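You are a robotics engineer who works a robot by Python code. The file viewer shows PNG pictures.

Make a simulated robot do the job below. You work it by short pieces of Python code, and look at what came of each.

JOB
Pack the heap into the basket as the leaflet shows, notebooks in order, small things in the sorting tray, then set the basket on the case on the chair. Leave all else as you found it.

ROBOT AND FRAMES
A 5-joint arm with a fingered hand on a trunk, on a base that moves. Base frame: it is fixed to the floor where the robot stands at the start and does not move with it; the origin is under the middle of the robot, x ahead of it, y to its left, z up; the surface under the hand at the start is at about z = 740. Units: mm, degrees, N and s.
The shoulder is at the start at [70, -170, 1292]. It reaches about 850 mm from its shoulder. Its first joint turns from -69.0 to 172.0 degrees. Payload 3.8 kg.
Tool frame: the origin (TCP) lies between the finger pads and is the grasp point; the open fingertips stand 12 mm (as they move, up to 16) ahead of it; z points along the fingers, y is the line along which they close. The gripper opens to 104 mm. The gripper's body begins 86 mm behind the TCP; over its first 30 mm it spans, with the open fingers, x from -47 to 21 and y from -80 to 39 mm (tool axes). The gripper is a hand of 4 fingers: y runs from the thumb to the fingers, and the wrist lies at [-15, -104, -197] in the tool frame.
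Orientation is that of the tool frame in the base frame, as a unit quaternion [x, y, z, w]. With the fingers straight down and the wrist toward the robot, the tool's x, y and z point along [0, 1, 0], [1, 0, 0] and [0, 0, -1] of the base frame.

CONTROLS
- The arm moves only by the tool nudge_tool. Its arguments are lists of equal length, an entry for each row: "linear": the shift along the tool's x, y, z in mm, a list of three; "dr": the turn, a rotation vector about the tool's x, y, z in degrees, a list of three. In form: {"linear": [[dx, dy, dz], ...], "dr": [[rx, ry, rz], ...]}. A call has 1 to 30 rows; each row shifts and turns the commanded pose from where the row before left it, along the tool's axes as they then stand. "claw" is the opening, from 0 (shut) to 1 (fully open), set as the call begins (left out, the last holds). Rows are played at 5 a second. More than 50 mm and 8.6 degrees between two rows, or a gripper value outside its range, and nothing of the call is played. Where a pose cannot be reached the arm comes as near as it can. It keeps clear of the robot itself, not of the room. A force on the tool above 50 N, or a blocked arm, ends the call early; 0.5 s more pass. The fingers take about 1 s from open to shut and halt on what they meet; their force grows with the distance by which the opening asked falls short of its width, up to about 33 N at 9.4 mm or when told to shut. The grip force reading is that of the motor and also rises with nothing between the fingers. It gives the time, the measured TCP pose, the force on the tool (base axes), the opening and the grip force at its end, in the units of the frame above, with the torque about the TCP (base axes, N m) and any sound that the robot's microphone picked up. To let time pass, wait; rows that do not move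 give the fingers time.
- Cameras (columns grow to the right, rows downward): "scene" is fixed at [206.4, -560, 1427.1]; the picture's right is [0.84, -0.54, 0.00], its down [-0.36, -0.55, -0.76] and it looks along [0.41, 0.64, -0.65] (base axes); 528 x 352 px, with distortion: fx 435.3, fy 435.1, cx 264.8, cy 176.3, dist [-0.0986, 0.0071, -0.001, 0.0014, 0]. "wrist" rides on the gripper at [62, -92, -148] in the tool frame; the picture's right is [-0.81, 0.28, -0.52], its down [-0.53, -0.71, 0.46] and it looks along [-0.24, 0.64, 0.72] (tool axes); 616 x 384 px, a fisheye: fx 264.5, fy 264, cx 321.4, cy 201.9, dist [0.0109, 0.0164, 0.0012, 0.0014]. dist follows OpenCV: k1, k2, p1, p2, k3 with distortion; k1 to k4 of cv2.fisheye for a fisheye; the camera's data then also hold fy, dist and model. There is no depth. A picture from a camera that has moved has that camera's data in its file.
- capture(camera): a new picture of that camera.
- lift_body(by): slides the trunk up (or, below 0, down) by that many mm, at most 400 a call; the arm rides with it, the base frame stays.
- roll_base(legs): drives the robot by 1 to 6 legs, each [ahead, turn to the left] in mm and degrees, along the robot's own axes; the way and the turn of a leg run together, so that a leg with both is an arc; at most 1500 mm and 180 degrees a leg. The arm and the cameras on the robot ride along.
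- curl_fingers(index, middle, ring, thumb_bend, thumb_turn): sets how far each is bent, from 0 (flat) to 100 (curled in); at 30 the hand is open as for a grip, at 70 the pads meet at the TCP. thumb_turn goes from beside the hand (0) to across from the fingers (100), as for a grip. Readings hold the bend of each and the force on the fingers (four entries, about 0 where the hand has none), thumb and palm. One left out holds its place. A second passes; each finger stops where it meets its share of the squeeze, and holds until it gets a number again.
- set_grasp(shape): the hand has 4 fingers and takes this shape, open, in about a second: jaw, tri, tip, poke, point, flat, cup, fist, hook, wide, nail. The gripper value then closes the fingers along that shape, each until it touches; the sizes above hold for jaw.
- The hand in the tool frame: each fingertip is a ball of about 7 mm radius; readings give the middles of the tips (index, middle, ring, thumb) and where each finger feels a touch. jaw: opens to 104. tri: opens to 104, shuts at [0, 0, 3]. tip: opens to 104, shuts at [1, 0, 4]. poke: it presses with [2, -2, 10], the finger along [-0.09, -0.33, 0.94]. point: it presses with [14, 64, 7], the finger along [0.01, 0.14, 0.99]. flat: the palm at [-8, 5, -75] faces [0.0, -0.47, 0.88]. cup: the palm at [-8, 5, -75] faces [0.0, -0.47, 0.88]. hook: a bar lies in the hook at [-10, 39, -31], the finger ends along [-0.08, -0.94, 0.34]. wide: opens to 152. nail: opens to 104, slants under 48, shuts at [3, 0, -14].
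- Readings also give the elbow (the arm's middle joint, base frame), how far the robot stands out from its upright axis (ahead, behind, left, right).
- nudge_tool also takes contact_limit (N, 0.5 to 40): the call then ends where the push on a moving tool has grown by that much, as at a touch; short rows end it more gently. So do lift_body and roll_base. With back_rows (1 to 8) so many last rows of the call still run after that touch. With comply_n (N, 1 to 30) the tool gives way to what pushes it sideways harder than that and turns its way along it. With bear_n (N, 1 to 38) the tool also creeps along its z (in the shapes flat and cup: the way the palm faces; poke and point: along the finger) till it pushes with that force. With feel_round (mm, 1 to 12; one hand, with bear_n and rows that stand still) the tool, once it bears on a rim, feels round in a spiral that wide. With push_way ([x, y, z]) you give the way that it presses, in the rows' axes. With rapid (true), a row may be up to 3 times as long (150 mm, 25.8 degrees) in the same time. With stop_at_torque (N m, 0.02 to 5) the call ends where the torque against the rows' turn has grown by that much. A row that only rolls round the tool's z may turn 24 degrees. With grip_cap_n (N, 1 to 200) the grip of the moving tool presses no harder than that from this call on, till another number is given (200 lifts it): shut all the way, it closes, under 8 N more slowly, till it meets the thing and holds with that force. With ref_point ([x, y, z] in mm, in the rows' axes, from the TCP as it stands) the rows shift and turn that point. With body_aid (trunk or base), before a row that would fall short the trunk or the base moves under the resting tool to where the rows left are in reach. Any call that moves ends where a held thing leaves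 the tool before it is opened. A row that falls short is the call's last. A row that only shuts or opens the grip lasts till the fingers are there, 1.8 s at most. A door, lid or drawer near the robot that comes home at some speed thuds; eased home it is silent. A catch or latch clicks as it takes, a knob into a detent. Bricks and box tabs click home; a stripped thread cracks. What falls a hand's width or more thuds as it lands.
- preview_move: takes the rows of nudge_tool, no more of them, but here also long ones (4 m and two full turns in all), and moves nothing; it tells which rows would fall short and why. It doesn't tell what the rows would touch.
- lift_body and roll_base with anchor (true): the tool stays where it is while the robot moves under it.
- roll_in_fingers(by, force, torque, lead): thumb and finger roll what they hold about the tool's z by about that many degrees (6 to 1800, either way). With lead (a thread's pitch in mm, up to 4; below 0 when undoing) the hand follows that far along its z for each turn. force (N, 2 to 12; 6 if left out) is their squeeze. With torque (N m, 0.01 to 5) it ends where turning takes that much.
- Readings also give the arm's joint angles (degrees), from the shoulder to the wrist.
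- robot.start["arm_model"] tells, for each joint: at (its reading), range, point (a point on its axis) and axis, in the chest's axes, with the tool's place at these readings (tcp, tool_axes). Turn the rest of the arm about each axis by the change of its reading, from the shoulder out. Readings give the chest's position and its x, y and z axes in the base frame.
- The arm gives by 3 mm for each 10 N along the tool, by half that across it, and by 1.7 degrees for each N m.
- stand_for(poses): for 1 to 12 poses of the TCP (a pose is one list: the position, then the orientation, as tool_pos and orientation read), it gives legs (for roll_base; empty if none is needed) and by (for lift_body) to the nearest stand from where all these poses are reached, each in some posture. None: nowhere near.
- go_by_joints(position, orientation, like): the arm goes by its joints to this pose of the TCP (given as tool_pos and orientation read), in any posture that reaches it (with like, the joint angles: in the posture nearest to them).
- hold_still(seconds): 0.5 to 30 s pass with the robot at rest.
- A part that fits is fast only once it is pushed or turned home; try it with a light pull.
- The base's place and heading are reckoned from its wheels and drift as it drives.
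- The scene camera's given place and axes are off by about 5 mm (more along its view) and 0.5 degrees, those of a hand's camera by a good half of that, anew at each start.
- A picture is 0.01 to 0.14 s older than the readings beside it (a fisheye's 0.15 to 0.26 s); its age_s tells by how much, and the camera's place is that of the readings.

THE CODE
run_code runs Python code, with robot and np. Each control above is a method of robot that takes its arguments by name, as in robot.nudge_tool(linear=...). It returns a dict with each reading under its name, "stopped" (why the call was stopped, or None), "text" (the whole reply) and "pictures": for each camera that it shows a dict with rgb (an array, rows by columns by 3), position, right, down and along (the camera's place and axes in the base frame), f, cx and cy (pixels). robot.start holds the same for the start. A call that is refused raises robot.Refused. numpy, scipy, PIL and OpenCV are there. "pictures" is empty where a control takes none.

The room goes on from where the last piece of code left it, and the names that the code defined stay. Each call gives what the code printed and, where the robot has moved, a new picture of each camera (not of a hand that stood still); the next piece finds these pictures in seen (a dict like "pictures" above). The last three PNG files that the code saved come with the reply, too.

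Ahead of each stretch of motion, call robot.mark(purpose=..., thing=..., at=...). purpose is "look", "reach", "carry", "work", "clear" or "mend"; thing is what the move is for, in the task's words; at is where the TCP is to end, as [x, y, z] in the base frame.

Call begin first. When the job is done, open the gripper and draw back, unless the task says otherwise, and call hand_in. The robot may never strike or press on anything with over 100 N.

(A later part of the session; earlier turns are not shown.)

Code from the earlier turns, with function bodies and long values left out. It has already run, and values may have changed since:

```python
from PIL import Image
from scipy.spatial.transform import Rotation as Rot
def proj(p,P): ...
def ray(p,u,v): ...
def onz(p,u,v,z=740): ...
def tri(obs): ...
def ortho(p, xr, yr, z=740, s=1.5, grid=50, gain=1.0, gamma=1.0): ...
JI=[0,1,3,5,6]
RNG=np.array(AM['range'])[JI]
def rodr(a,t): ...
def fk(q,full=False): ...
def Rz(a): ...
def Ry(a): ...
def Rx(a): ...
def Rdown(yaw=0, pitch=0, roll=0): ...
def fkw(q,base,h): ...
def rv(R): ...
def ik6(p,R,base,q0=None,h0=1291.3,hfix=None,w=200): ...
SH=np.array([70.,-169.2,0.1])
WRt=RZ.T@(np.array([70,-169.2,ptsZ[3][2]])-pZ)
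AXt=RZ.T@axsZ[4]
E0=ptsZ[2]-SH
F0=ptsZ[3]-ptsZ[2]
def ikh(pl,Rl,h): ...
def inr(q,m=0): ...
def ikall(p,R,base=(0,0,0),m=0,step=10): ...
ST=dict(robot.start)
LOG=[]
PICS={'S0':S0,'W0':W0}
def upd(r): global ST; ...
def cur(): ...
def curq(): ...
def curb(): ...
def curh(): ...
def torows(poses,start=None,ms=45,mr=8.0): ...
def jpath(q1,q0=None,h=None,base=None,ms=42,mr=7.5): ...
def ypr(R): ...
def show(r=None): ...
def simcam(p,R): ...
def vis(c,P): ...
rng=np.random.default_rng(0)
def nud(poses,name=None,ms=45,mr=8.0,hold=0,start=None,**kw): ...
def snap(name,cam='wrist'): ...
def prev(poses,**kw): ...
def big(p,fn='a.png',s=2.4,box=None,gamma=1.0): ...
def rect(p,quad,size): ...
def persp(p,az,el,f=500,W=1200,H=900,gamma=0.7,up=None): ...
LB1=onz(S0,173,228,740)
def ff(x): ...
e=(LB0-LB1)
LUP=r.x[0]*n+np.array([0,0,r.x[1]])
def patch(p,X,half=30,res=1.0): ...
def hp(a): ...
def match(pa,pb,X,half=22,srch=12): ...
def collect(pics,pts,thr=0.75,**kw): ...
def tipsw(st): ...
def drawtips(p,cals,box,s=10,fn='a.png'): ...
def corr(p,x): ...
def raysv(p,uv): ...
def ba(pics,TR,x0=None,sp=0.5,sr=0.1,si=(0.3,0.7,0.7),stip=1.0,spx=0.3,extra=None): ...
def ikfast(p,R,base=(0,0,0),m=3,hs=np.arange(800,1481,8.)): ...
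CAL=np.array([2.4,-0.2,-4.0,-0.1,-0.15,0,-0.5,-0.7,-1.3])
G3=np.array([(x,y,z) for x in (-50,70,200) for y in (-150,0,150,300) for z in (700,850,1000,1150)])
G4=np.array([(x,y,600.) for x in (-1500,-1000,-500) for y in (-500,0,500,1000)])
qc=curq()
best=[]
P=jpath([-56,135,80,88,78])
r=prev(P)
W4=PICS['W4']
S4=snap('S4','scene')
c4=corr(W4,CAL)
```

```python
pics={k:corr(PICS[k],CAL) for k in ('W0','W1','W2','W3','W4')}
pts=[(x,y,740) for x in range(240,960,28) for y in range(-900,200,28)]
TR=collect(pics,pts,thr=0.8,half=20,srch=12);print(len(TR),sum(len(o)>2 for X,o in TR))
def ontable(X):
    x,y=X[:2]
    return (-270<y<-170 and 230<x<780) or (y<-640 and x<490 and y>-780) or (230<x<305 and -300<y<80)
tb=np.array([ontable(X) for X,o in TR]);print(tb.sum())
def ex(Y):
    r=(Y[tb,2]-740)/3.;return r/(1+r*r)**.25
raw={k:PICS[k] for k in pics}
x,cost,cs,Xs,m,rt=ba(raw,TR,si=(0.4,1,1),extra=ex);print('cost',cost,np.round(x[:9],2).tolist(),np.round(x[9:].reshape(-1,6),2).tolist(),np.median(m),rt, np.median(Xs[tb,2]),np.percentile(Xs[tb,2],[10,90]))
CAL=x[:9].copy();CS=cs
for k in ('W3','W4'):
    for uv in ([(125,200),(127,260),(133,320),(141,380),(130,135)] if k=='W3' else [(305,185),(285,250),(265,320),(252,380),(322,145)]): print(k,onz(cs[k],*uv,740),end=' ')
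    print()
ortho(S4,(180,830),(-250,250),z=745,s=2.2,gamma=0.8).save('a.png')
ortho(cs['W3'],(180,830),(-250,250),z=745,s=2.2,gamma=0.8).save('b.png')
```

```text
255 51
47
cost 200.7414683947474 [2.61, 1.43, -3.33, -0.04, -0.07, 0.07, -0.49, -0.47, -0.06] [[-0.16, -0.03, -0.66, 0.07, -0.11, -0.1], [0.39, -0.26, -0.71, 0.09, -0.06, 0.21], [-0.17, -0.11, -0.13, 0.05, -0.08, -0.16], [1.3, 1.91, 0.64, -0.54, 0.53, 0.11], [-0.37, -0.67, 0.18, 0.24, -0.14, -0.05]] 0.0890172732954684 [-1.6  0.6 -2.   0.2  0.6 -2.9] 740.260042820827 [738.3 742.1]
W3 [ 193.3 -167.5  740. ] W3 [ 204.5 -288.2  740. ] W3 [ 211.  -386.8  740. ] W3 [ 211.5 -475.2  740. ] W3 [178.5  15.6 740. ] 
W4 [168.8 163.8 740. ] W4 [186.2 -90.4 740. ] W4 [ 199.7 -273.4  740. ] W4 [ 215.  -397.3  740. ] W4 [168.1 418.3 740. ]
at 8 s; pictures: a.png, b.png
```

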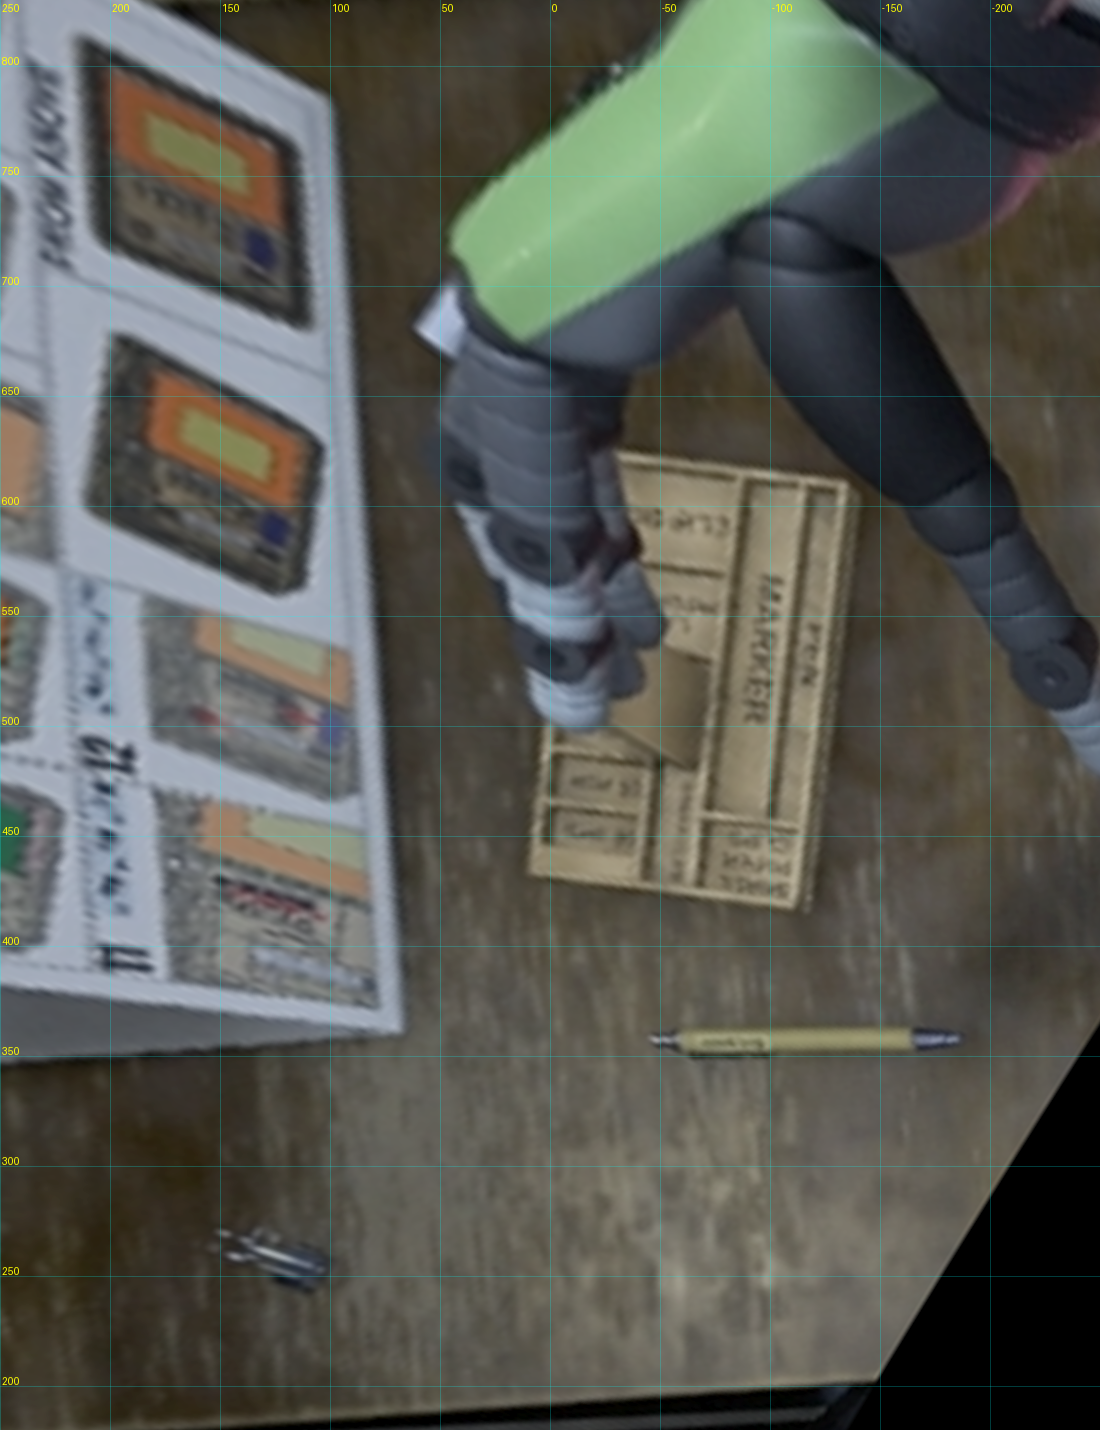

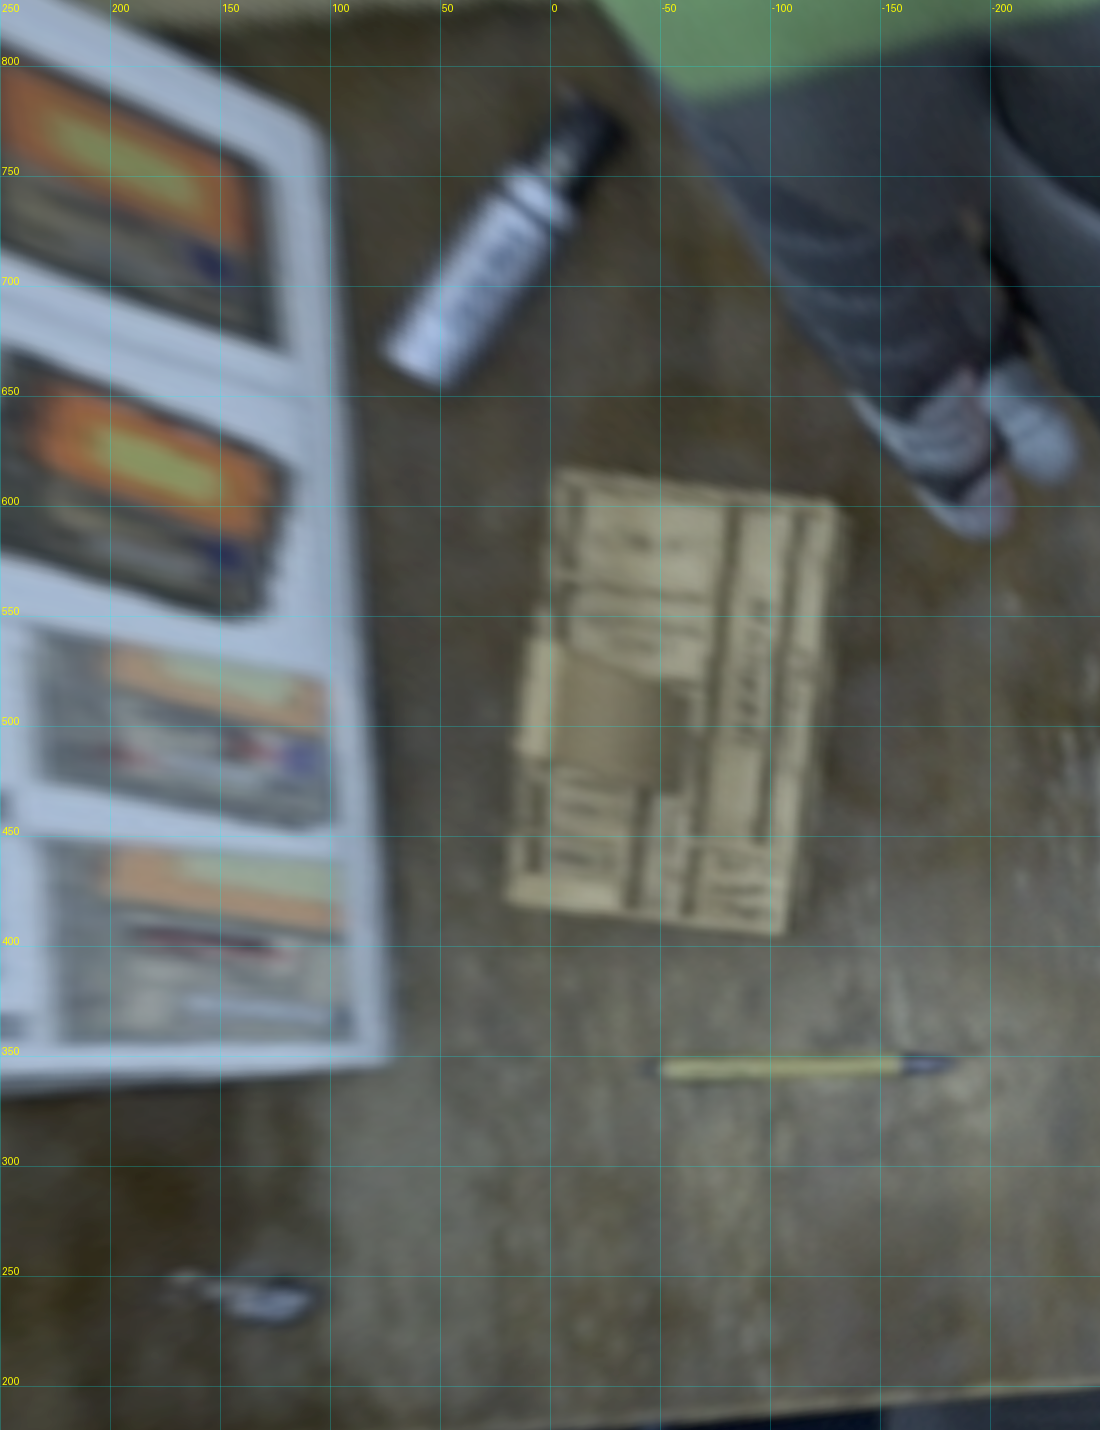

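```python
def xedge(y): return 180-0.068*y
def baseok(b,mg=25):
    B=Rz(b[2])[:2,:2];c=np.array([(-50,-140),(-50,140),(-180,-140),(-180,140)])@B.T+b[:2]
    if np.any(c[:,0]>xedge(c[:,1])-mg): return False
    if b[1]>50: return False
    if b[0]<-170 and b[1]>-950: return False
    return True
HS=np.arange(940,1481,12.)
L1_=np.linalg.norm(E0);L2_=np.linalg.norm(F0);OFF_=np.arctan2(E0[0],-E0[2])-np.arctan2(F0[0],-F0[2])
def ikvec(PL,RL,H):
    # PL (...,3), RL (...,3,3), H (...) -> q (2,...,5), mis (2,...)
    W=PL+RL@WRt-SH;Wx,Wy,Wz=W[...,0],W[...,1],W[...,2]-H;a=RL@AXt;xt=RL[...,:,0]
    with np.errstate(invalid='ignore'):
        q4=np.arccos((Wx**2+Wy**2+Wz**2-L1_**2-L2_**2)/(2*L1_*L2_))+OFF_
        w0x=E0[0]+np.cos(q4)*F0[0]-np.sin(q4)*F0[2];w0z=E0[2]+np.sin(q4)*F0[0]+np.cos(q4)*F0[2];s=np.arcsin(Wy/w0z)
    qs=[];ms=[]
    for q2 in (s,np.pi-s):
        q1=np.arctan2(Wx,-Wz)-np.arctan2(w0x,-w0z*np.cos(q2));q1=(q1+np.pi)%(2*np.pi)-np.pi
        def back(v):
            x=np.cos(q1)*v[...,0]+np.sin(q1)*v[...,2];z=-np.sin(q1)*v[...,0]+np.cos(q1)*v[...,2]
            y=np.cos(q2)*v[...,1]-np.sin(q2)*z;z=np.sin(q2)*v[...,1]+np.cos(q2)*z
            return np.cos(q4)*x+np.sin(q4)*z,y,-np.sin(q4)*x+np.cos(q4)*z
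        ax,ay,az=back(a);q6=np.arctan2(ax,-az);tx,ty,tz=back(xt);q7=np.arctan2(np.cos(q6)*tx+np.sin(q6)*tz,ty)
        qs.append(np.degrees(np.stack([q1,q2,q4,q6,q7],-1)));ms.append(np.degrees(np.arcsin(np.clip(ay,-1,1))))
    return np.array(qs),np.array(ms)
def margin(q): return np.minimum(q-RNG[:,0],RNG[:,1]-q).min(-1)
def local(p,R,bs):
    bs=np.atleast_2d(bs).astype(float);t=np.radians(bs[:,2]);B=np.zeros((len(bs),3,3));B[:,0,0]=B[:,1,1]=np.cos(t);B[:,0,1]=np.sin(t);B[:,1,0]=-np.sin(t);B[:,2,2]=1
    return np.einsum('nij,nj->ni',B,np.array(p,float)-np.c_[bs[:,:2],np.zeros(len(bs))]),B@R
def feas(p,R,bs,tol=1.5,m=5,hs=HS):
    PL,RL=local(p,R,bs);q,ms=ikvec(PL[:,None],RL[:,None],hs[None,:])
    with np.errstate(invalid='ignore'): ok=(np.abs(ms)<tol)&(margin(q)>m)&(q[...,2]>18)
    return ok,q,ms
print(ikvec(np.array([439.6,-438.1,903.]),Rdown(0),1291.3))
BS=np.array([b for b in [(x,y,t) for x in range(-160,161,40) for y in range(-520,41,40) for t in range(-20,121,5)] if baseok(np.array(b,float))]);print(len(BS))
need=dict(B5=((245,120,735),-15),slot=((480,-20,745),-6),pen=((350,-115,735),0),penpl=((530,-118,745),84),mark=((728,15,740),55),markpl=((533,-98,745),84),tray=((505,-58,780),84))
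FE={}
for k,(p,yw) in need.items():
    FE[k]=np.any([feas(p,Rdown(yw+f),BS,hs=HS[HS<1400])[0].any((0,2)) for f in (0,180)],0);print(k,FE[k].sum())
import collections
for x0 in range(-160,161,40):
  for y0 in range(-520,41,40):
    i=(BS[:,0]==x0)&(BS[:,1]==y0)
    if i.any() and sum(FE[k][i].any() for k in FE)>=6:
        print(x0,y0,{k:(','.join(map(str,BS[i&FE[k],2])) if (i&FE[k]).sum()<4 else '%d..%d(%d)'%(BS[i&FE[k],2].min(),BS[i&FE[k],2].max(),(i&FE[k]).sum())) for k in FE})
```

```text
: '60..115(11)', 'mark': '', 'markpl': '60..115(9)', 'tray': '65..115(8)'}
-80 -360 {'B5': '90..120(5)', 'slot': '75..95(5)', 'pen': '65..120(9)', 'penpl': '55..105(8)', 'mark': '', 'markpl': '60..115(10)', 'tray': '60..115(9)'}
-80 -320 {'B5': '90..115(5)', 'slot': '70..95(6)', 'pen': '80..120(9)', 'penpl': '50..110(8)', 'mark': '', 'markpl': '55..105(7)', 'tray': '55..110(9)'}
-80 -280 {'B5': '85..115(4)', 'slot': '65..95(7)', 'pen': '75..100(6)', 'penpl': '50..120(8)', 'mark': '100', 'markpl': '50..110(9)', 'tray': '50..110(9)'}
-80 -240 {'B5': '80..115(4)', 'slot': '60..90(7)', 'pen': '75,80,85', 'penpl': '45..120(11)', 'mark': '65..85(5)', 'markpl': '45..120(10)', 'tray': '50..105(8)'}
-80 -200 {'B5': '75..115(5)', 'slot': '60..95(8)', 'pen': '10,75', 'penpl': '40..120(13)', 'mark': '65,70,90', 'markpl': '45..120(9)', 'tray': '45..100(9)'}
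-80 -160 {'B5': '70..120(6)', 'slot': '55..100(10)', 'pen': '5', 'penpl': '40..90(6)', 'mark': '60,65,70', 'markpl': '40..120(8)', 'tray': '40..100(7)'}
-80 -120 {'B5': '65..120(7)', 'slot': '50..120(15)', 'pen': '5', 'penpl': '35..115(9)', 'mark': '55,60,65', 'markpl': '35..115(9)', 'tray': '35..100(8)'}
-80 -80 {'B5': '65..120(5)', 'slot': '45..100(12)', 'pen': '5', 'penpl': '30..110(9)', 'mark': '55,60,65', 'markpl': '35..110(10)', 'tray': '35..95(9)'}
-80 -40 {'B5': '60..120(5)', 'slot': '35..85(11)', 'pen': '30,35', 'penpl': '30..105(9)', 'mark': '55..100(5)', 'markpl': '30..105(10)', 'tray': '30..90(10)'}
-80 0 {'B5': '55', 'slot': '30..75(10)', 'pen': '15..35(5)', 'penpl': '25..100(10)', 'mark': '50..95(5)', 'markpl': '30..105(10)', 'tray': '25..95(9)'}
-80 40 {'B5': '50', 'slot': '25..65(9)', 'pen': '-20..30(11)', 'penpl': '25..80(7)', 'mark': '50,55,60', 'markpl': '25..100(9)', 'tray': '25..90(8)'}
-40 -520 {'B5': '115,120', 'slot': '95,100,105', 'pen': '85..115(6)', 'penpl': '70..120(9)', 'mark': '', 'markpl': '70..120(8)', 'tray': '75..120(6)'}
-40 -480 {'B5': '105..120(4)', 'slot': '90..105(4)', 'pen': '80..115(7)', 'penpl': '65..120(10)', 'mark': '', 'markpl': '65..120(7)', 'tray': '70..120(7)'}
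-40 -440 {'B5': '100..120(4)', 'slot': '85..105(5)', 'pen': '75..120(8)', 'penpl': '60..115(8)', 'mark': '', 'markpl': '65..115(8)', 'tray': '65..120(10)'}
-40 -400 {'B5': '100..120(5)', 'slot': '80..100(5)', 'pen': '70..120(8)', 'penpl': '60..115(9)', 'mark': '', 'markpl': '60..115(8)', 'tray': '65..115(6)'}
-40 -360 {'B5': '95..120(5)', 'slot': '75..100(6)', 'pen': '70..120(8)', 'penpl': '55..115(9)', 'mark': '', 'markpl': '55..110(9)', 'tray': '60..110(9)'}
-40 -320 {'B5': '90..120(6)', 'slot': '70..100(7)', 'pen': '65..115(8)', 'penpl': '50..105(8)', 'mark': '65,70,75', 'markpl': '55..110(9)', 'tray': '55..105(8)'}
-40 -280 {'B5': '85..120(4)', 'slot': '65..100(8)', 'pen': '60,90,95', 'penpl': '45..100(9)', 'mark': '65..100(7)', 'markpl': '50..105(8)', 'tray': '50..100(8)'}
-40 -240 {'B5': '80..120(6)', 'slot': '60..100(8)', 'pen': '', 'penpl': '45..105(9)', 'mark': '60..105(7)', 'markpl': '45..100(9)', 'tray': '50..95(7)'}
-40 -200 {'B5': '80..120(4)', 'slot': '65..105(9)', 'pen': '10', 'penpl': '40..100(10)', 'mark': '55..120(7)', 'markpl': '40..100(10)', 'tray': '45..95(8)'}
-40 -160 {'B5': '75..120(5)', 'slot': '60..120(13)', 'pen': '10', 'penpl': '35..100(13)', 'mark': '55..100(6)', 'markpl': '40..100(11)', 'tray': '40..90(7)'}
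-40 -120 {'B5': '70,75,115', 'slot': '55..105(11)', 'pen': '10', 'penpl': '30..95(10)', 'mark': '50..115(7)', 'markpl': '35..95(8)', 'tray': '35..90(8)'}
-40 -80 {'B5': '65,70,115', 'slot': '50..90(9)', 'pen': '5', 'penpl': '30..95(8)', 'mark': '50..110(6)', 'markpl': '30..90(9)', 'tray': '30..85(6)'}
-40 -40 {'B5': '60,65', 'slot': '40..75(8)', 'pen': '', 'penpl': '25..90(10)', 'mark': '45..70(4)', 'markpl': '25..85(7)', 'tray': '30..85(6)'}
-40 0 {'B5': '60', 'slot': '35..70(8)', 'pen': '', 'penpl': '25..85(7)', 'mark': '45..105(4)', 'markpl': '25..90(10)', 'tray': '25..90(8)'}
-40 40 {'B5': '', 'slot': '25..60(8)', 'pen': '-20..25(10)', 'penpl': '20..85(8)', 'mark': '40..100(5)', 'markpl': '20..75(8)', 'tray': '20..90(10)'}
0 -480 {'B5': '110', 'slot': '90..110(5)', 'pen': '80..110(5)', 'penpl': '65..110(7)', 'mark': '', 'markpl': '70..110(7)', 'tray': '70..110(5)'}
0 -440 {'B5': '105,110', 'slot': '85..105(5)', 'pen': '75..110(5)', 'penpl': '60..110(8)', 'mark': '', 'markpl': '65..110(8)', 'tray': '70..110(7)'}
0 -400 {'B5': '100,105', 'slot': '80..105(6)', 'pen': '75,100,105', 'penpl': '60..105(7)', 'mark': '', 'markpl': '60..105(8)', 'tray': '65..105(6)'}
0 -360 {'B5': '95,100,105', 'slot': '75..105(7)', 'pen': '70,100,105', 'penpl': '55..105(9)', 'mark': '65,105', 'markpl': '55..105(7)', 'tray': '60..105(8)'}
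0 -320 {'B5': '90,95,100', 'slot': '70..100(7)', 'pen': '65,100,105', 'penpl': '50..105(9)', 'mark': '65,75', 'markpl': '50..105(9)', 'tray': '55..100(7)'}
0 -280 {'B5': '90,95,100', 'slot': '65..105(8)', 'pen': '', 'penpl': '45..100(10)', 'mark': '60..95(5)', 'markpl': '50..105(10)', 'tray': '50..95(7)'}
0 -240 {'B5': '85..100(4)', 'slot': '60..100(8)', 'pen': '', 'penpl': '40..100(10)', 'mark': '55..95(6)', 'markpl': '45..100(9)', 'tray': '50..95(8)'}
0 -200 {'B5': '80,85,90', 'slot': '60..100(8)', 'pen': '15', 'penpl': '40..95(10)', 'mark': '55..100(8)', 'markpl': '40..95(9)', 'tray': '45..90(8)'}
0 -160 {'B5': '80', 'slot': '65..100(8)', 'pen': '10,15', 'penpl': '35..95(9)', 'mark': '50..90(7)', 'markpl': '35..95(11)', 'tray': '40..85(5)'}
0 -120 {'B5': '75,80', 'slot': '60..95(8)', 'pen': '10', 'penpl': '30..95(8)', 'mark': '45..100(7)', 'markpl': '30..100(11)', 'tray': '35..85(7)'}
0 -80 {'B5': '', 'slot': '50..80(7)', 'pen': '10', 'penpl': '25..95(10)', 'mark': '45..95(6)', 'markpl': '30..95(14)', 'tray': '30..80(7)'}
0 0 {'B5': '', 'slot': '35..60(6)', 'pen': '-20,-15,-10', 'penpl': '20..85(9)', 'mark': '40..85(4)', 'markpl': '20..90(9)', 'tray': '25..80(7)'}
0 40 {'B5': '', 'slot': '30..55(6)', 'pen': '-20..15(8)', 'penpl': '15..85(10)', 'mark': '35..85(7)', 'markpl': '20..90(11)', 'tray': '20..80(7)'}
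40 -360 {'B5': '', 'slot': '75,80,90', 'pen': '70,75', 'penpl': '55..90(6)', 'mark': '65,70', 'markpl': '55..90(6)', 'tray': '60..90(5)'}
40 -320 {'B5': '', 'slot': '70,75,90', 'pen': '70', 'penpl': '50..90(8)', 'mark': '65,70', 'markpl': '55..90(4)', 'tray': '60,65,90'}
40 -280 {'B5': '', 'slot': '65,70,85', 'pen': '65', 'penpl': '45..85(6)', 'mark': '60,65,70', 'markpl': '50..85(6)', 'tray': '55,65,70'}
40 -240 {'B5': '', 'slot': '65,80,85', 'pen': '20,60', 'penpl': '40..85(8)', 'mark': '55..70(4)', 'markpl': '45..85(7)', 'tray': '50..85(8)'}
40 -200 {'B5': '', 'slot': '60,75,80', 'pen': '15', 'penpl': '35..80(7)', 'mark': '50..70(5)', 'markpl': '40..80(8)', 'tray': '45..80(5)'}
40 -160 {'B5': '', 'slot': '55,75,80', 'pen': '15', 'penpl': '35..80(6)', 'mark': '50..65(4)', 'markpl': '35..80(5)', 'tray': '40..80(6)'}
40 -80 {'B5': '', 'slot': '65,70,75', 'pen': '10', 'penpl': '25..75(6)', 'mark': '40..75(5)', 'markpl': '25..75(8)', 'tray': '30..75(7)'}
40 0 {'B5': '', 'slot': '0', 'pen': '-20..-5(4)', 'penpl': '15..70(5)', 'mark': '35,40,45', 'markpl': '20..65(6)', 'tray': '20..65(6)'}
40 40 {'B5': '', 'slot': '0,45', 'pen': '-15..5(5)', 'penpl': '15,20,40', 'mark': '35..50(4)', 'markpl': '15..45(5)', 'tray': '15..70(7)'}
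80 -200 {'B5': '', 'slot': '60', 'pen': '20', 'penpl': '35,40,45', 'mark': '50,55,60', 'markpl': '40,45', 'tray': '45,50,55'}
80 -40 {'B5': '', 'slot': '5', 'pen': '-10', 'penpl': '20,25,50', 'mark': '35,40,45', 'markpl': '20..50(6)', 'tray': '25'}
80 0 {'B5': '', 'slot': '0,5', 'pen': '-10,-5', 'penpl': '15..45(5)', 'mark': '35,40,45', 'markpl': '15..50(4)', 'tray': '20,25'}
80 40 {'B5': '', 'slot': '0', 'pen': '-5,0', 'penpl': '10..45(5)', 'mark': '30..45(4)', 'markpl': '15..45(5)', 'tray': '15'}
120 -40 {'B5': '', 'slot': '5', 'pen': '-10,-5', 'penpl': '15..35(4)', 'mark': '35', 'markpl': '20,25', 'tray': '30'}
120 0 {'B5': '', 'slot': '5', 'pen': '-5,0', 'penpl': '10..30(4)', 'mark': '30,35', 'markpl': '15,20,25', 'tray': '20,30'}
at 8 s; pictures: none, as the robot has not moved
```

```python
for s in [robot.start]+LOG:
    q=np.array(s['joint angles'])[JI];p,R=fk(q);C=np.array(s['chest axes']).T;pw=C@p+s['chest position'];Rw=C@R
    Rm=Rot.from_quat(s['orientation']).as_matrix()
    print(q,np.array(s['tool_pos'])-pw,np.round(np.degrees(rv(Rm@Rw.T)),2).tolist(),s['chest position'],s['robot x, y, heading'],s['stands out'])
for name,(p,yw) in need.items():
  for b0 in [(-30,-310)]:
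    bs=np.array([(*b0,t) for t in range(40,121,5)],float)
    for f in (0,180):
        ok,q,ms=feas(p,Rdown(yw+f),bs,tol=1.2)
        for i in range(len(bs)):
            for br in (0,1):
                j=np.nonzero(ok[br,i])[0]
                if len(j):
                    jj=j[np.argmin(np.abs(ms[br,i,j]))];print(name,bs[i,2],'yaw',(yw+f+180)%360-180,'h',HS[j[0]],HS[jj],HS[j[-1]],q[br,i,jj].round())
```

```text
[-53.  108.9 104.  -13.9 108.9] [-0.2 -1.6 -0.2] [0.09, -0.03, 0.02] [0.3, 0.2, 1291.3] [-0.2, 3.5, -0.0] [516.0, 272.0, 309.0, 560.0]
[-48.9 109.  104.5 -56.1  76.1] [-0.7 -0.9  0.6] [0.02, 0.11, 0.07] [0.2, 0.2, 1291.3] [-0.2, 3.5, -0.0] [540.0, 272.0, 309.0, 623.0]
[-61.4 132.   70.8   8.8  93.5] [-0.5 -1.4 -0.2] [-0.05, 0.11, 0.05] [0.0, -0.0, 1291.3] [-0.2, 3.5, -0.0] [652.0, 272.0, 309.0, 591.0]
[-51.9 118.4  81.2  52.8  81.9] [ 0.1 -0.5  0.7] [0.02, -0.03, 0.04] [-1.3, 0.0, 1292.0] [-0.2, 3.5, -0.0] [498.0, 272.0, 309.0, 595.0]
[-55.4 134.9  81.   87.3  78.8] [ 1.2 -0.6  0.4] [0.03, -0.02, 0.11] [-1.2, -0.1, 1292.0] [-0.2, 3.5, -0.0] [546.0, 272.0, 309.0, 519.0]
B5 115.0 yaw -15 h 1288.0 1300.0 1300.0 [  -9.   28.   91. -106.  129.]
B5 120.0 yaw -15 h 1372.0 1372.0 1384.0 [ -9.  27.  74. -91. 133.]
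B5 90.0 yaw 165 h 1000.0 1000.0 1012.0 [-41. 130. 109.  31.  71.]
slot 80.0 yaw -6 h 1204.0 1216.0 1216.0 [ -7.  37. 104. -96.  91.]
slot 85.0 yaw -6 h 1276.0 1276.0 1276.0 [-12.  37.  95. -86.  98.]
slot 90.0 yaw -6 h 1324.0 1324.0 1324.0 [-15.  37.  86. -77. 104.]
slot 95.0 yaw -6 h 1360.0 1360.0 1372.0 [-18.  37.  78. -70. 110.]
slot 100.0 yaw -6 h 1396.0 1396.0 1408.0 [-19.  36.  68. -62. 114.]
slot 105.0 yaw -6 h 1432.0 1432.0 1432.0 [-17.  34.  55. -53. 117.]
slot 110.0 yaw -6 h 1456.0 1456.0 1456.0 [-16.  33.  42. -44. 120.]
slot 115.0 yaw -6 h 1468.0 1468.0 1468.0 [-15.  32.  32. -37. 124.]
slot 70.0 yaw 174 h 1012.0 1024.0 1024.0 [-56. 134.  77.  67.  42.]
pen 90.0 yaw 0 h 1168.0 1168.0 1168.0 [ -42.   46.  138. -106.  119.]
pen 95.0 yaw 0 h 1204.0 1204.0 1204.0 [-48.  45. 132. -99. 126.]
pen 100.0 yaw 0 h 1216.0 1228.0 1228.0 [-53.  45. 128. -93. 133.]
pen 105.0 yaw 0 h 1240.0 1240.0 1240.0 [-58.  46. 126. -89. 140.]
pen 110.0 yaw 0 h 1264.0 1264.0 1264.0 [-60.  43. 120. -84. 143.]
pen 65.0 yaw -180 h 1096.0 1096.0 1096.0 [-60. 137. 110.  35.  33.]
penpl 50.0 yaw 84 h 988.0 988.0 988.0 [-39. 132. 108.   9. 107.]
penpl 55.0 yaw 84 h 1060.0 1060.0 1060.0 [-46. 122. 107.   3. 100.]
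penpl 60.0 yaw 84 h 1108.0 1108.0 1108.0 [-50. 112. 104.   1.  93.]
penpl 85.0 yaw 84 h 1276.0 1276.0 1276.0 [-53.  69.  81.   8.  69.]
penpl 95.0 yaw 84 h 1336.0 1336.0 1336.0 [-48.  54.  63.  18.  63.]
penpl 100.0 yaw 84 h 1360.0 1360.0 1360.0 [-45.  49.  53.  24.  61.]
penpl 105.0 yaw 84 h 1384.0 1384.0 1384.0 [-40.  43.  38.  33.  58.]
penpl 65.0 yaw -96 h 1288.0 1288.0 1288.0 [  28.   22.   48. -109.  145.]
penpl 70.0 yaw -96 h 1348.0 1348.0 1348.0 [ 33.  24.  22. -90. 146.]
mark 65.0 yaw 55 h 952.0 964.0 964.0 [-59. 134.  56.  26. 142.]
mark 70.0 yaw 55 h 1000.0 1000.0 1000.0 [-60. 126.  57.  22. 138.]
mark 75.0 yaw 55 h 1036.0 1036.0 1036.0 [-61. 118.  57.  20. 135.]
mark 90.0 yaw 55 h 1108.0 1108.0 1108.0 [-60.  96.  50.  20. 125.]
markpl 50.0 yaw 84 h 940.0 952.0 952.0 [-36. 137. 106.  13. 113.]
markpl 55.0 yaw 84 h 1036.0 1036.0 1036.0 [-44. 126. 106.   5. 104.]
markpl 60.0 yaw 84 h 1084.0 1084.0 1084.0 [-47. 116. 104.   2.  97.]
markpl 65.0 yaw 84 h 1132.0 1132.0 1132.0 [-52. 107. 101.   0.  92.]
markpl 70.0 yaw 84 h 1168.0 1168.0 1168.0 [-54.  98.  98.   0.  87.]
markpl 85.0 yaw 84 h 1264.0 1264.0 1264.0 [-52.  71.  82.   7.  72.]
markpl 95.0 yaw 84 h 1324.0 1324.0 1324.0 [-48.  57.  66.  16.  65.]
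markpl 100.0 yaw 84 h 1348.0 1348.0 1348.0 [-46.  51.  56.  22.  63.]
markpl 105.0 yaw 84 h 1372.0 1372.0 1372.0 [-42.  46.  43.  29.  61.]
markpl 110.0 yaw 84 h 1384.0 1384.0 1384.0 [-38.  42.  29.  37.  60.]
markpl 70.0 yaw -96 h 1324.0 1324.0 1324.0 [ 34.  24.  28. -96. 146.]
tray 55.0 yaw 84 h 1012.0 1012.0 1024.0 [-38. 136. 110.   5. 115.]
tray 60.0 yaw 84 h 1084.0 1084.0 1084.0 [-45. 125. 110.  -2. 106.]
tray 65.0 yaw 84 h 1132.0 1132.0 1132.0 [-48. 114. 108.  -5.  99.]
tray 85.0 yaw 84 h 1276.0 1276.0 1276.0 [-54.  78.  91.  -2.  78.]
tray 90.0 yaw 84 h 1312.0 1312.0 1312.0 [-51.  68.  84.   2.  72.]
tray 100.0 yaw 84 h 1372.0 1372.0 1372.0 [-48.  54.  67.  12.  67.]
tray 105.0 yaw 84 h 1408.0 1408.0 1408.0 [-42.  47.  53.  19.  62.]
tray 110.0 yaw 84 h 1432.0 1432.0 1432.0 [-37.  42.  38.  28.  60.]
tray 70.0 yaw -96 h 1324.0 1324.0 1336.0 [  32.   21.   42. -109.  149.]
at 8 s; pictures: none, as the robot has not moved
```

```python
def curb():
    a=ST['chest axes'][0];return np.array([ST['chest position'][0],ST['chest position'][1],np.degrees(np.arctan2(a[1],a[0]))])
def solve(p,R,base,tol=0.6,m=4,hs=np.arange(900,1486,2.)):
    ok,q,ms=feas(p,R,[base],tol=tol,m=m,hs=hs);out=[]
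    for br in (0,1):
        j=np.nonzero(ok[br,0])[0]
        if len(j):
            for g in np.split(j,np.nonzero(np.diff(j)>1)[0]+1):
                jj=g[np.argmin(np.abs(ms[br,0,g]))];out.append((q[br,0,jj],hs[jj],ms[br,0,jj],(hs[g[0]],hs[g[-1]])))
    return out
OBS={'tab':(470,540,-75,-45,805),'heap':(280,980,-780,-280,772),'basket':(605,990,-1050,-735,872),'trayb':(405,630,-135,20,756)}
def hmap(P):
    x,y=P[:,0],P[:,1];z=np.where((x>xedge(y))&(y>-1070),740.,0.)
    for x0,x1,y0,y1,zz in OBS.values(): z=np.where((x>x0)&(x<x1)&(y>y0)&(y<y1),np.maximum(z,zz),z)
    yl=y-(72+(x-355)*0.075);z=np.where((x>320)&(x<800)&(yl>0),np.maximum(z,740+np.minimum(yl*1.55,265)),z)
    z=np.where((y>385)|(x>960-0.03*y),1700,z)
    return z
HP=np.array([(x,y,z) for x in (-47,24) for y,z in ((-68,5),(74,5),(74,-60),(-80,-100),(40,-120))]+[(62+a,-92+b,-148+c) for a,b,c in ((30,0,0),(0,-30,0),(0,0,25),(20,20,15))])
SPH=np.array([(1,0,0),(-1,0,0),(0,1,0),(0,-1,0),(0,0,-1),(.7,0,-.7),(-.7,0,-.7),(0,.7,-.7),(0,-.7,-.7)])
def bodypts(q,base,h,hand=True):
    p,R,pts,axs=fk(q,True);L=[p+HP@R.T] if hand else [p+HP[10:]@R.T]
    for c,r in [(pts[3],55),((pts[3]+pts[2])/2,60),(pts[2],80),((pts[2]+SH)/2,70),(SH,85),(p+R@[-15,-60,-140],50)]: L.append(c+SPH*r)
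    L.append(np.array([(160,0,-165),(110,120,-165),(110,-120,-165),(-50,120,-165),(-50,-120,-165)]))
    return np.concatenate(L)@Rz(base[2]).T+[base[0],base[1],h]
def clr(q,base,h,hand=True):
    P=bodypts(q,base,h,hand);return (P[:,2]-hmap(P)).min()
def pathclr(q0,q1,base,h,n=14): return min(clr(q0+(q1-q0)*t,base,h) for t in np.linspace(0,1,n))
def legpath(b,legs,n=10):
    out=[np.array(b,float)]
    for d,a in legs:
        for i in range(n):
            c=out[-1].copy();t=np.radians(c[2]+a/n/2);k=np.sinc(np.radians(a/n)/2/np.pi);out.append(c+[d/n*k*np.cos(t),d/n*k*np.sin(t),a/n])
    return np.array(out)
def ease(n):
    w=np.ones(n)
    if n>=3: w[0]=w[-1]=.55
    if n>=8: w[0]=w[-1]=.4;w[1]=w[-2]=.8
    return np.cumsum(w)/w.sum()
def jpath(q1,q0=None,h=None,base=None,ms=44,mr=7.8,end=None,via=None):
    first=q0 is None
    q0=curq() if q0 is None else q0;h=curh() if h is None else h;base=curb() if base is None else base;q1=np.array(q1,float)
    f=(lambda t:q0+(q1-q0)*t) if via is None else (lambda t:q0*(1-t)**2+2*t*(1-t)*(2*np.array(via)-(q0+q1)/2)+q1*t*t)
    a=fkw(q0,base,h);b=fkw(q1,base,h);s=cur() if first else a;e=b if end is None else end
    e0=(s[0]-a[0],rv(s[1]@a[1].T));e1=(np.array(e[0])-b[0],rv(e[1]@b[1].T))
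    for n in range(1,200):
        ps=[s]
        for t in ease(n):
            p,R=fkw(f(t),base,h);ps.append((p+e0[0]*(1-t)+e1[0]*t,Rot.from_rotvec(e0[1]*(1-t)+e1[1]*t).as_matrix()@R))
        if all(np.linalg.norm(a[0]-b[0])<=ms and np.degrees(np.linalg.norm(rv(a[1].T@b[1])))<=mr for a,b in zip(ps,ps[1:])): return ps[1:]
def lift(by,**kw):
    r=upd(robot.lift_body(by=float(round(by,1)),**kw));show(r);return r
def roll(legs,**kw):
    r=upd(robot.roll_base(legs=[[float(round(a,1)),float(round(b,2))] for a,b in legs],**kw));show(r);return r
def cam(name): return corr(PICS[name],CAL)
res=[]
for xb in range(-70,11,10):
  for yb in range(-380,-279,10):
    for t in range(60,80,2):
        b=np.array([xb,yb,t],float);mm=[]
        for k,f in (('mark',0),('markpl',0),('pen',180),('penpl',0),('slot',180)):
            p,yw=need[k];ok,q,ms=feas(p,Rdown(yw+f),[b],tol=1.5,m=0,hs=HS[(HS>980)&(HS<1380)])
            mm.append(margin(q[ok]).max() if ok.any() else -1)
            if mm[-1]<0: break
        if min(mm)>0: res.append((min(mm),b,np.array(mm)))
res.sort(key=lambda a:-a[0])
for r in res[:8]: print(r)
b=res[0][1]
for k,f in (('mark',0),('markpl',0),('pen',180),('penpl',0),('slot',180),('tray',0)):
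    p,yw=need[k];print(k,[(s[0].round(),s[1],round(s[2],2),round(clr(s[0],b,s[1],False))) for s in solve(p,Rdown(yw+f),b,tol=1.5,m=2)])
```

```text
Traceback (most recent call last):
  File "code24", line 68, in <module>
    b=res[0][1]
      ~~~^^^
IndexError: list index out of range
at 8 s; pictures: none, as the robot has not moved
```

```python
def listing(k,p,yw,b0,ths,flips=(0,180),tol=0.8,m=5,hmin=960,hmax=1400):
    for f in flips:
        s=''
        for t in ths:
            for q,h,mi,hr in solve(p,Rdown(yw+f),np.array([*b0,t],float),tol=tol,m=m):
                if hmin<=h<=hmax and q[2]>20: s+=' %d:%d%s'%(t,h,q.round().astype(int).tolist()).replace(' ','') if False else ' %d:%d(%s)'%(t,h,','.join('%d'%v for v in q.round()))
        if s: print(k,'yaw',(yw+f+180)%360-180,s)
for b0 in [(-20,-300),(-60,-260),(0,-340)]:
    print('---',b0)
    for k,(p,yw) in need.items(): listing(k,p,yw,b0,range(50,111,5))
```

```text
--- (-20, -300)
B5 yaw 165  90:1012(-42,130,112,27,71) 95:1082(-51,121,109,22,63) 100:1126(-56,113,106,20,58) 105:1160(-59,105,103,20,54)
slot yaw -6  80:1210(-9,38,108,-98,92) 85:1270(-15,38,99,-88,100) 90:1318(-18,38,90,-79,106) 95:1358(-20,37,81,-71,111) 100:1394(-21,36,71,-64,115)
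slot yaw 174  70:1046(-58,133,80,63,40)
pen yaw 0  95:1182(-50,48,138,-102,129) 100:1204(-56,48,134,-97,136) 105:1220(-61,48,131,-92,143)
penpl yaw 84  50:1010(-41,130,110,6,105) 55:1072(-47,120,109,1,97) 60:1118(-50,110,106,-1,91) 75:1224(-54,82,94,1,75) 80:1254(-54,75,89,4,71) 85:1284(-53,67,82,8,68) 90:1314(-51,59,74,12,64) 95:1342(-49,53,64,17,61) 100:1368(-45,47,53,24,59) 105:1390(-41,42,39,32,57) 110:1400(-36,38,23,42,57)
penpl yaw -96  65:1300(25,22,50,-109,145)
mark yaw 55  65:988(-59,132,61,21,141) 70:1026(-60,124,62,18,137) 75:1056(-60,116,61,16,133) 80:1082(-60,109,60,15,130) 85:1106(-60,101,57,15,126) 100:1160(-57,80,43,22,117) 105:1170(-55,74,36,26,115) 110:1174(-53,68,26,32,113)
markpl yaw 84  50:974(-37,135,109,9,110) 55:1048(-45,124,108,2,102) 60:1100(-49,114,106,-1,95) 65:1140(-51,104,103,-1,89) 75:1210(-53,85,95,0,78) 80:1242(-53,77,89,3,74) 85:1272(-53,70,83,6,70) 90:1302(-51,62,76,10,67) 95:1330(-49,56,67,15,64) 100:1358(-46,49,56,21,61) 105:1380(-42,44,43,29,60) 110:1394(-37,40,28,38,59)
markpl yaw -96  70:1346(34,23,24,-92,147)
tray yaw 84  55:1034(-40,134,113,1,112) 60:1098(-46,123,112,-5,104) 65:1144(-50,112,110,-7,97) 70:1184(-52,103,106,-8,91) 85:1286(-53,74,92,-3,75) 90:1320(-51,66,85,1,70) 95:1352(-50,58,77,6,67) 100:1386(-46,51,66,12,63)
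tray yaw -96  70:1350(31,20,39,-104,150)
--- (-60, -260)
B5 yaw -15  110:1274(-15,30,102,-109,127)
B5 yaw 165  85:1036(-46,129,111,29,64) 90:1096(-54,121,108,25,57) 95:1138(-59,113,105,23,53)
slot yaw -6  70:1164(-1,36,111,-101,79) 75:1234(-9,38,102,-89,88) 80:1288(-14,38,93,-80,95) 85:1330(-17,38,85,-72,101) 90:1366(-20,38,77,-65,107) 95:1396(-21,37,68,-58,111)
slot yaw 174  65:1032(-59,135,74,70,37)
pen yaw 0  80:1164(-42,49,139,-101,112) 85:1186(-50,52,136,-95,123) 90:1202(-56,54,133,-91,132)
penpl yaw 84  50:1044(-45,122,102,12,96) 55:1098(-49,113,99,9,90) 60:1140(-52,104,96,8,85) 75:1236(-54,79,83,12,72) 80:1262(-54,72,78,15,69) 85:1288(-53,65,71,19,66) 90:1312(-51,59,62,23,63) 95:1334(-49,53,53,29,61) 100:1352(-45,48,41,36,60) 105:1362(-41,43,28,44,59)
penpl yaw -96  65:1330(30,26,32,-95,141)
mark yaw 55  70:1000(-59,120,52,28,133) 75:1032(-60,113,51,26,129) 80:1060(-60,105,49,26,126) 85:1082(-60,98,46,26,124) 95:1112(-57,84,36,31,118) 100:1118(-56,79,29,36,116)
markpl yaw 84  50:1018(-43,127,101,13,101) 55:1078(-48,117,99,10,94) 60:1122(-51,108,97,8,89) 65:1160(-53,99,93,8,84) 80:1252(-53,74,79,14,71) 85:1278(-53,68,72,17,68) 90:1302(-51,61,65,21,66) 95:1326(-49,55,55,27,63) 100:1344(-46,50,45,33,62) 105:1358(-42,45,31,41,60)
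markpl yaw -96  65:1300(30,26,39,-102,141)
tray yaw 84  50:1004(-37,135,106,12,110) 55:1080(-45,124,106,5,102) 60:1132(-49,114,104,2,95) 65:1172(-51,104,101,1,89) 75:1242(-53,86,93,3,79) 80:1272(-54,79,88,5,76) 85:1302(-53,71,81,8,72) 90:1332(-51,63,74,12,68) 95:1360(-49,56,65,17,65) 100:1386(-46,50,54,23,63)
tray yaw -96  70:1370(35,24,23,-92,146)
--- (0, -340)
B5 yaw 165  95:1012(-43,129,108,28,74) 100:1080(-51,120,106,23,67) 105:1124(-55,112,103,21,62) 110:1160(-59,104,99,21,57)
slot yaw -6  85:1214(-7,37,105,-100,95) 90:1278(-13,37,96,-89,102) 95:1328(-16,37,86,-80,108) 100:1372(-17,35,76,-71,113)
slot yaw 174  75:1048(-57,131,81,61,43)
pen yaw 0  100:1192(-45,43,135,-106,127) 105:1222(-50,43,130,-99,134) 110:1246(-54,42,125,-94,139)
pen yaw -180  70:1098(-59,136,114,31,36)
penpl yaw 84  55:1028(-42,129,113,-1,107) 60:1084(-48,118,111,-5,99) 65:1126(-50,108,108,-6,93) 70:1164(-52,98,105,-6,87) 80:1232(-53,79,95,-3,76) 85:1264(-53,71,89,0,72) 90:1296(-52,63,82,4,68) 95:1330(-49,56,73,9,64) 100:1360(-46,49,62,15,61) 105:1390(-41,43,48,23,59)
penpl yaw -96  70:1342(31,21,31,-97,150)
mark yaw 55  65:980(-60,138,61,20,146) 70:1016(-61,130,63,16,142) 90:1120(-61,99,58,12,128) 100:1156(-60,85,49,16,123) 105:1170(-58,78,43,19,120) 110:1180(-55,72,35,24,117)
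markpl yaw 84  55:998(-40,133,111,2,112) 60:1062(-46,123,110,-3,104) 65:1110(-50,113,108,-6,98) 70:1148(-52,102,105,-6,91) 85:1250(-53,75,91,-1,76) 90:1282(-52,67,84,2,72) 95:1316(-49,59,75,7,67) 100:1346(-47,52,65,13,64) 105:1376(-43,46,53,20,62) 110:1400(-37,41,37,29,60)
markpl yaw -96  70:1310(32,21,38,-104,149)
tray yaw 84  60:1050(-42,133,114,-5,115) 65:1108(-48,122,113,-10,107) 70:1150(-50,111,111,-12,100) 75:1188(-52,101,108,-12,94) 85:1258(-53,81,99,-9,82) 90:1292(-52,72,93,-6,77) 95:1328(-50,63,85,-2,72) 100:1366(-47,55,75,3,67)
tray yaw -96  75:1370(38,20,21,-94,153)
at 8 s; pictures: none, as the robot has not moved
```

```python
bL=np.array([-55,-265,88.])
for k,(p,yw) in need.items(): listing(k,p,yw,bL[:2],[88],m=3)
qm,hm,_,_=solve((728,15,742),Rdown(55),bL)[0]
GT2=np.array([(x,y,748.) for x in (420,470,520,570,615) for y in (-120,-60,0)]);GL2=np.array([LB1+e*a+LUP*b for a in (0,.15,.3) for b in (0.05,.3)])
best=[];hl=hm+90
for i in range(40000):
    q=qm+rng.uniform(-1,1,5)*[12,25,40,25,35]+[6,0,25,-10,-20]
    if not inr(q,6): continue
    p,R=fkw(q,bL,hl)
    if not(815<p[2]<870) or R[2,2]>-0.93: continue
    c=simcam(p,R);a=vis(c,GT2).mean()
    if a<0.9: continue
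    d=np.linalg.norm(GT2[GT2[:,1]>-10]-c['position'],axis=1).mean()
    best.append((a+.3*vis(c,GL2).mean()-d/300,q,p,ypr(R),c['position'],round(a,2),vis(c,GL2).mean(),round(d),round(clr(q,bL,hl))))
best.sort(key=lambda a:-a[0])
for b in best[:6]: print(*b[1:])
qlook=best[0][1]
b0=curb();ch=np.degrees(np.arctan2(b0[1]-bL[1],b0[0]-bL[0]));a1=2*ch-bL[2];dd=np.hypot(*(bL-b0)[:2])/np.sinc(np.radians(bL[2]-a1)/2/np.pi)
legs=[(0,a1-b0[2]),(-dd,bL[2]-a1)];path=legpath(b0,legs);print(legs,path[-1],all(baseok(b) for b in path),min(clr(qlook,b,curh()) for b in path),pathclr(curq(),qlook,b0,curh()))
prev(jpath(qlook));
```

```text
B5 yaw 165  88:1066(-50,125,110,26,61)
slot yaw -6  88:1346(-19,38,82,-69,105)
pen yaw 0  88:1192(-52,52,135,-95,127)
penpl yaw 84  88:1304(-52,61,67,20,64)
markpl yaw 84  88:1294(-52,64,69,18,67)
tray yaw 84  88:1320(-52,66,78,9,69)
Traceback (most recent call last):
  File "code26", line 4, in <module>
    qm,hm,_,_=solve((728,15,742),Rdown(55),bL)[0]
              ~~~~~~~~~~~~~~~~~~~~~~~~~~~~~~~~^^^
IndexError: list index out of range
at 8 s; pictures: none, as the robot has not moved
```

```python
def jac(q):
    p,R,pts,axs=fk(q,True);J=np.zeros((6,6));J[:3,:5]=np.cross(axs,p-pts).T*np.pi/180;J[3:,:5]=axs.T;J[2,5]=1;return p,R,J
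def newton(p,R,base,q,h,wh=1e-4,it=25,wo=3.5,free=None):
    # wo: mm per degree; free: (tool axis, weight) turn that matters less
    B=Rz(base[2]);pl=B.T@(np.array(p,float)-[base[0],base[1],0]);Rl=B.T@R;x=np.r_[q,h].astype(float);h0=h
    Wm=np.eye(6);Wm[3:,3:]*=wo
    if free is not None: a=Rl@np.array(free[0],float);Wm[3:,3:]=wo*(np.eye(3)-(1-free[1])*np.outer(a,a))
    for i in range(it):
        pp,RR,J=jac(x[:5]);er=np.r_[pl-pp-[0,0,x[5]],np.degrees(rv(Rl@RR.T))]
        A=np.vstack([Wm@J,[0,0,0,0,0,wh]]);d=np.linalg.solve(A.T@A+1e-4*np.diag([1,1,1,1,1,.05]),A.T@np.r_[Wm@er,wh*(h0-x[5])])
        d/=max(1,np.abs(d[:5]).max()/10,abs(d[5])/60);x+=d
        if np.abs(d).max()<1e-3: break
    pp,RR=fk(x[:5]);return x[:5],x[5],np.linalg.norm(pl-pp-[0,0,x[5]]),np.degrees(np.linalg.norm(rv(Rl@RR.T)))
def solve(p,R,base,tol=0.3,m=4,hs=np.arange(880,1490,6.)):
    PL,RL=local(p,R,[base]);q,ms=ikvec(PL[:,None],RL[:,None],hs[None,:]);out=[]
    for br in (0,1):
        a=np.where(np.isnan(ms[br,0]),99,np.abs(ms[br,0]));a=np.r_[99,a,99]
        for j in np.nonzero((a[1:-1]<=a[:-2])&(a[1:-1]<=a[2:])&(a[1:-1]<14))[0]:
            if margin(q[br,0,j])<-12: continue
            qq,h,ep,er=newton(p,R,base,q[br,0,j],hs[j])
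            if ep<1 and er<tol and margin(qq)>m and hs[0]<h<hs[-1] and not any(np.abs(qq-o[0]).max()<1.5 for o in out): out.append((qq,h,er,None))
    return out
print(solve((728,15,742),Rdown(55),bL))
qm,hm,_,_=solve((728,15,742),Rdown(55),bL)[0]
GT2=np.array([(x,y,748.) for x in (420,470,520,570,615) for y in (-120,-60,0)]);GL2=np.array([LB1+e*a+LUP*b for a in (0,.15,.3) for b in (0.05,.3)])
best=[];hl=hm+90
for i in range(40000):
    q=qm+rng.uniform(-1,1,5)*[12,25,40,25,35]+[6,0,25,-10,-20]
    if not inr(q,6): continue
    p,R=fkw(q,bL,hl)
    if not(815<p[2]<870) or R[2,2]>-0.93: continue
    c=simcam(p,R);a=vis(c,GT2).mean()
    if a<0.9: continue
    d=np.linalg.norm(GT2[GT2[:,1]>-10]-c['position'],axis=1).mean()
    best.append((a+.3*vis(c,GL2).mean()-d/300,q,p,ypr(R),c['position'],round(a,2),vis(c,GL2).mean(),round(d),round(clr(q,bL,hl))))
best.sort(key=lambda a:-a[0])
for b in best[:6]: print(*b[1:])
qlook=best[0][1]
b0=curb();ch=np.degrees(np.arctan2(b0[1]-bL[1],b0[0]-bL[0]));a1=2*ch-bL[2];dd=np.hypot(*(bL-b0)[:2])/np.sinc(np.radians(bL[2]-a1)/2/np.pi)
legs=[(0,a1-b0[2]),(-dd,bL[2]-a1)];path=legpath(b0,legs);print(legs,path[-1],all(baseok(b) for b in path),min(clr(qlook,b,curh()) for b in path),pathclr(curq(),qlook,b0,curh()))
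prev(jpath(qlook));
```

```text
[(array([-59.1,  94. ,  45.1,  25.7, 121.7]), np.float64(1098.6089546640444), np.float64(1.3328958508868096e-08), None)]
Traceback (most recent call last):
  File "code27", line 39, in <module>
    qlook=best[0][1]
          ~~~~^^^
IndexError: list index out of range
at 8 s; pictures: none, as the robot has not moved
```

```python
best=[];hl=hm+90
for i in range(50000):
    q=np.array([-52,95,75,10,90])+rng.uniform(-1,1,5)*[12,30,40,35,45]
    if not inr(q,5): continue
    p,R=fkw(q,bL,hl)
    if not(820<p[2]<900) or R[2,2]>-0.88 or p[0]<480: continue
    c=simcam(p,R);a=vis(c,GT2).mean()
    if a<0.6: continue
    d=np.linalg.norm(GT2[GT2[:,1]>-10]-c['position'],axis=1).mean()
    best.append((a+.3*vis(c,GL2).mean()-d/250,q,p,ypr(R),c['position'],round(a,2),round(vis(c,GL2).mean(),2),round(d),round(clr(q,bL,hl))))
best.sort(key=lambda a:-a[0]);best=[b for b in best if b[-1]>35]
for b in best[:8]: print(*b[1:])
qlook=best[0][1]
b0=curb();ch=np.degrees(np.arctan2(b0[1]-bL[1],b0[0]-bL[0]));a1=2*ch-bL[2];dd=np.hypot(*(bL-b0)[:2])/np.sinc(np.radians(bL[2]-a1)/2/np.pi)
legs=[(0,a1-b0[2]),(-dd,bL[2]-a1)];path=legpath(b0,legs);print(legs,path[-1],all(baseok(b) for b in path),min(clr(qlook,b,curh()) for b in path),pathclr(curq(),qlook,b0,curh()))
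prev(jpath(qlook));
```

```text
[-55.4  96.7  47.1  43.8  82.4] [666.8  50.4 844. ] [99.9 -3.1 -7.4] [600.7 -47.  988.9] 0.73 1.0 267 49
[-60.   97.9  47.2  39.6  91. ] [675.2  34.6 829.8] [91.6 -6.9 -6.2] [598.2 -42.1 981.6] 0.73 0.83 259 54
[-55.2  89.9  40.8  44.3  80.8] [706.6 -17.6 827.8] [92.3 -3.  -9.2] [ 623.6 -106.   969.7] 0.8 0.67 275 75
[-50.1  88.8  47.5  41.9  57.7] [685.4  22.5 820.1] [112.   -1.6 -19.8] [ 616.6 -101.3  941.7] 0.73 0.5 248 65
[-57.7  95.6  47.8  40.6  68.2] [683.4  28.4 825.8] [108.7  -7.8 -15.7] [611.3 -74.6 963.8] 0.73 0.5 255 59
[-56.8  93.4  45.3  40.4  96.9] [682.9  15.7 827.8] [82.6 -3.3 -1.7] [605.1 -58.5 980.4] 0.67 0.83 263 78
[-58.5  95.3  44.2  43.2  77.7] [692.2  14.8 833.3] [100.5  -6.9 -11.5] [615.7 -76.2 977.3] 0.73 0.67 268 75
[-52.2  88.4  43.8  44.4  63.7] [696.3  -3.6 820.1] [106.4  -2.3 -16.2] [ 622.6 -116.2  949.5] 0.73 0.5 262 66
[(0, np.float64(69.03926295863374)), (np.float64(-271.5454416268422), np.float64(18.960737041366258))] [ -55. -265.   88.] True 135.8889160488245 163.29823987372015
13 every row is in reach
at 8 s; pictures: scene, wrist
```

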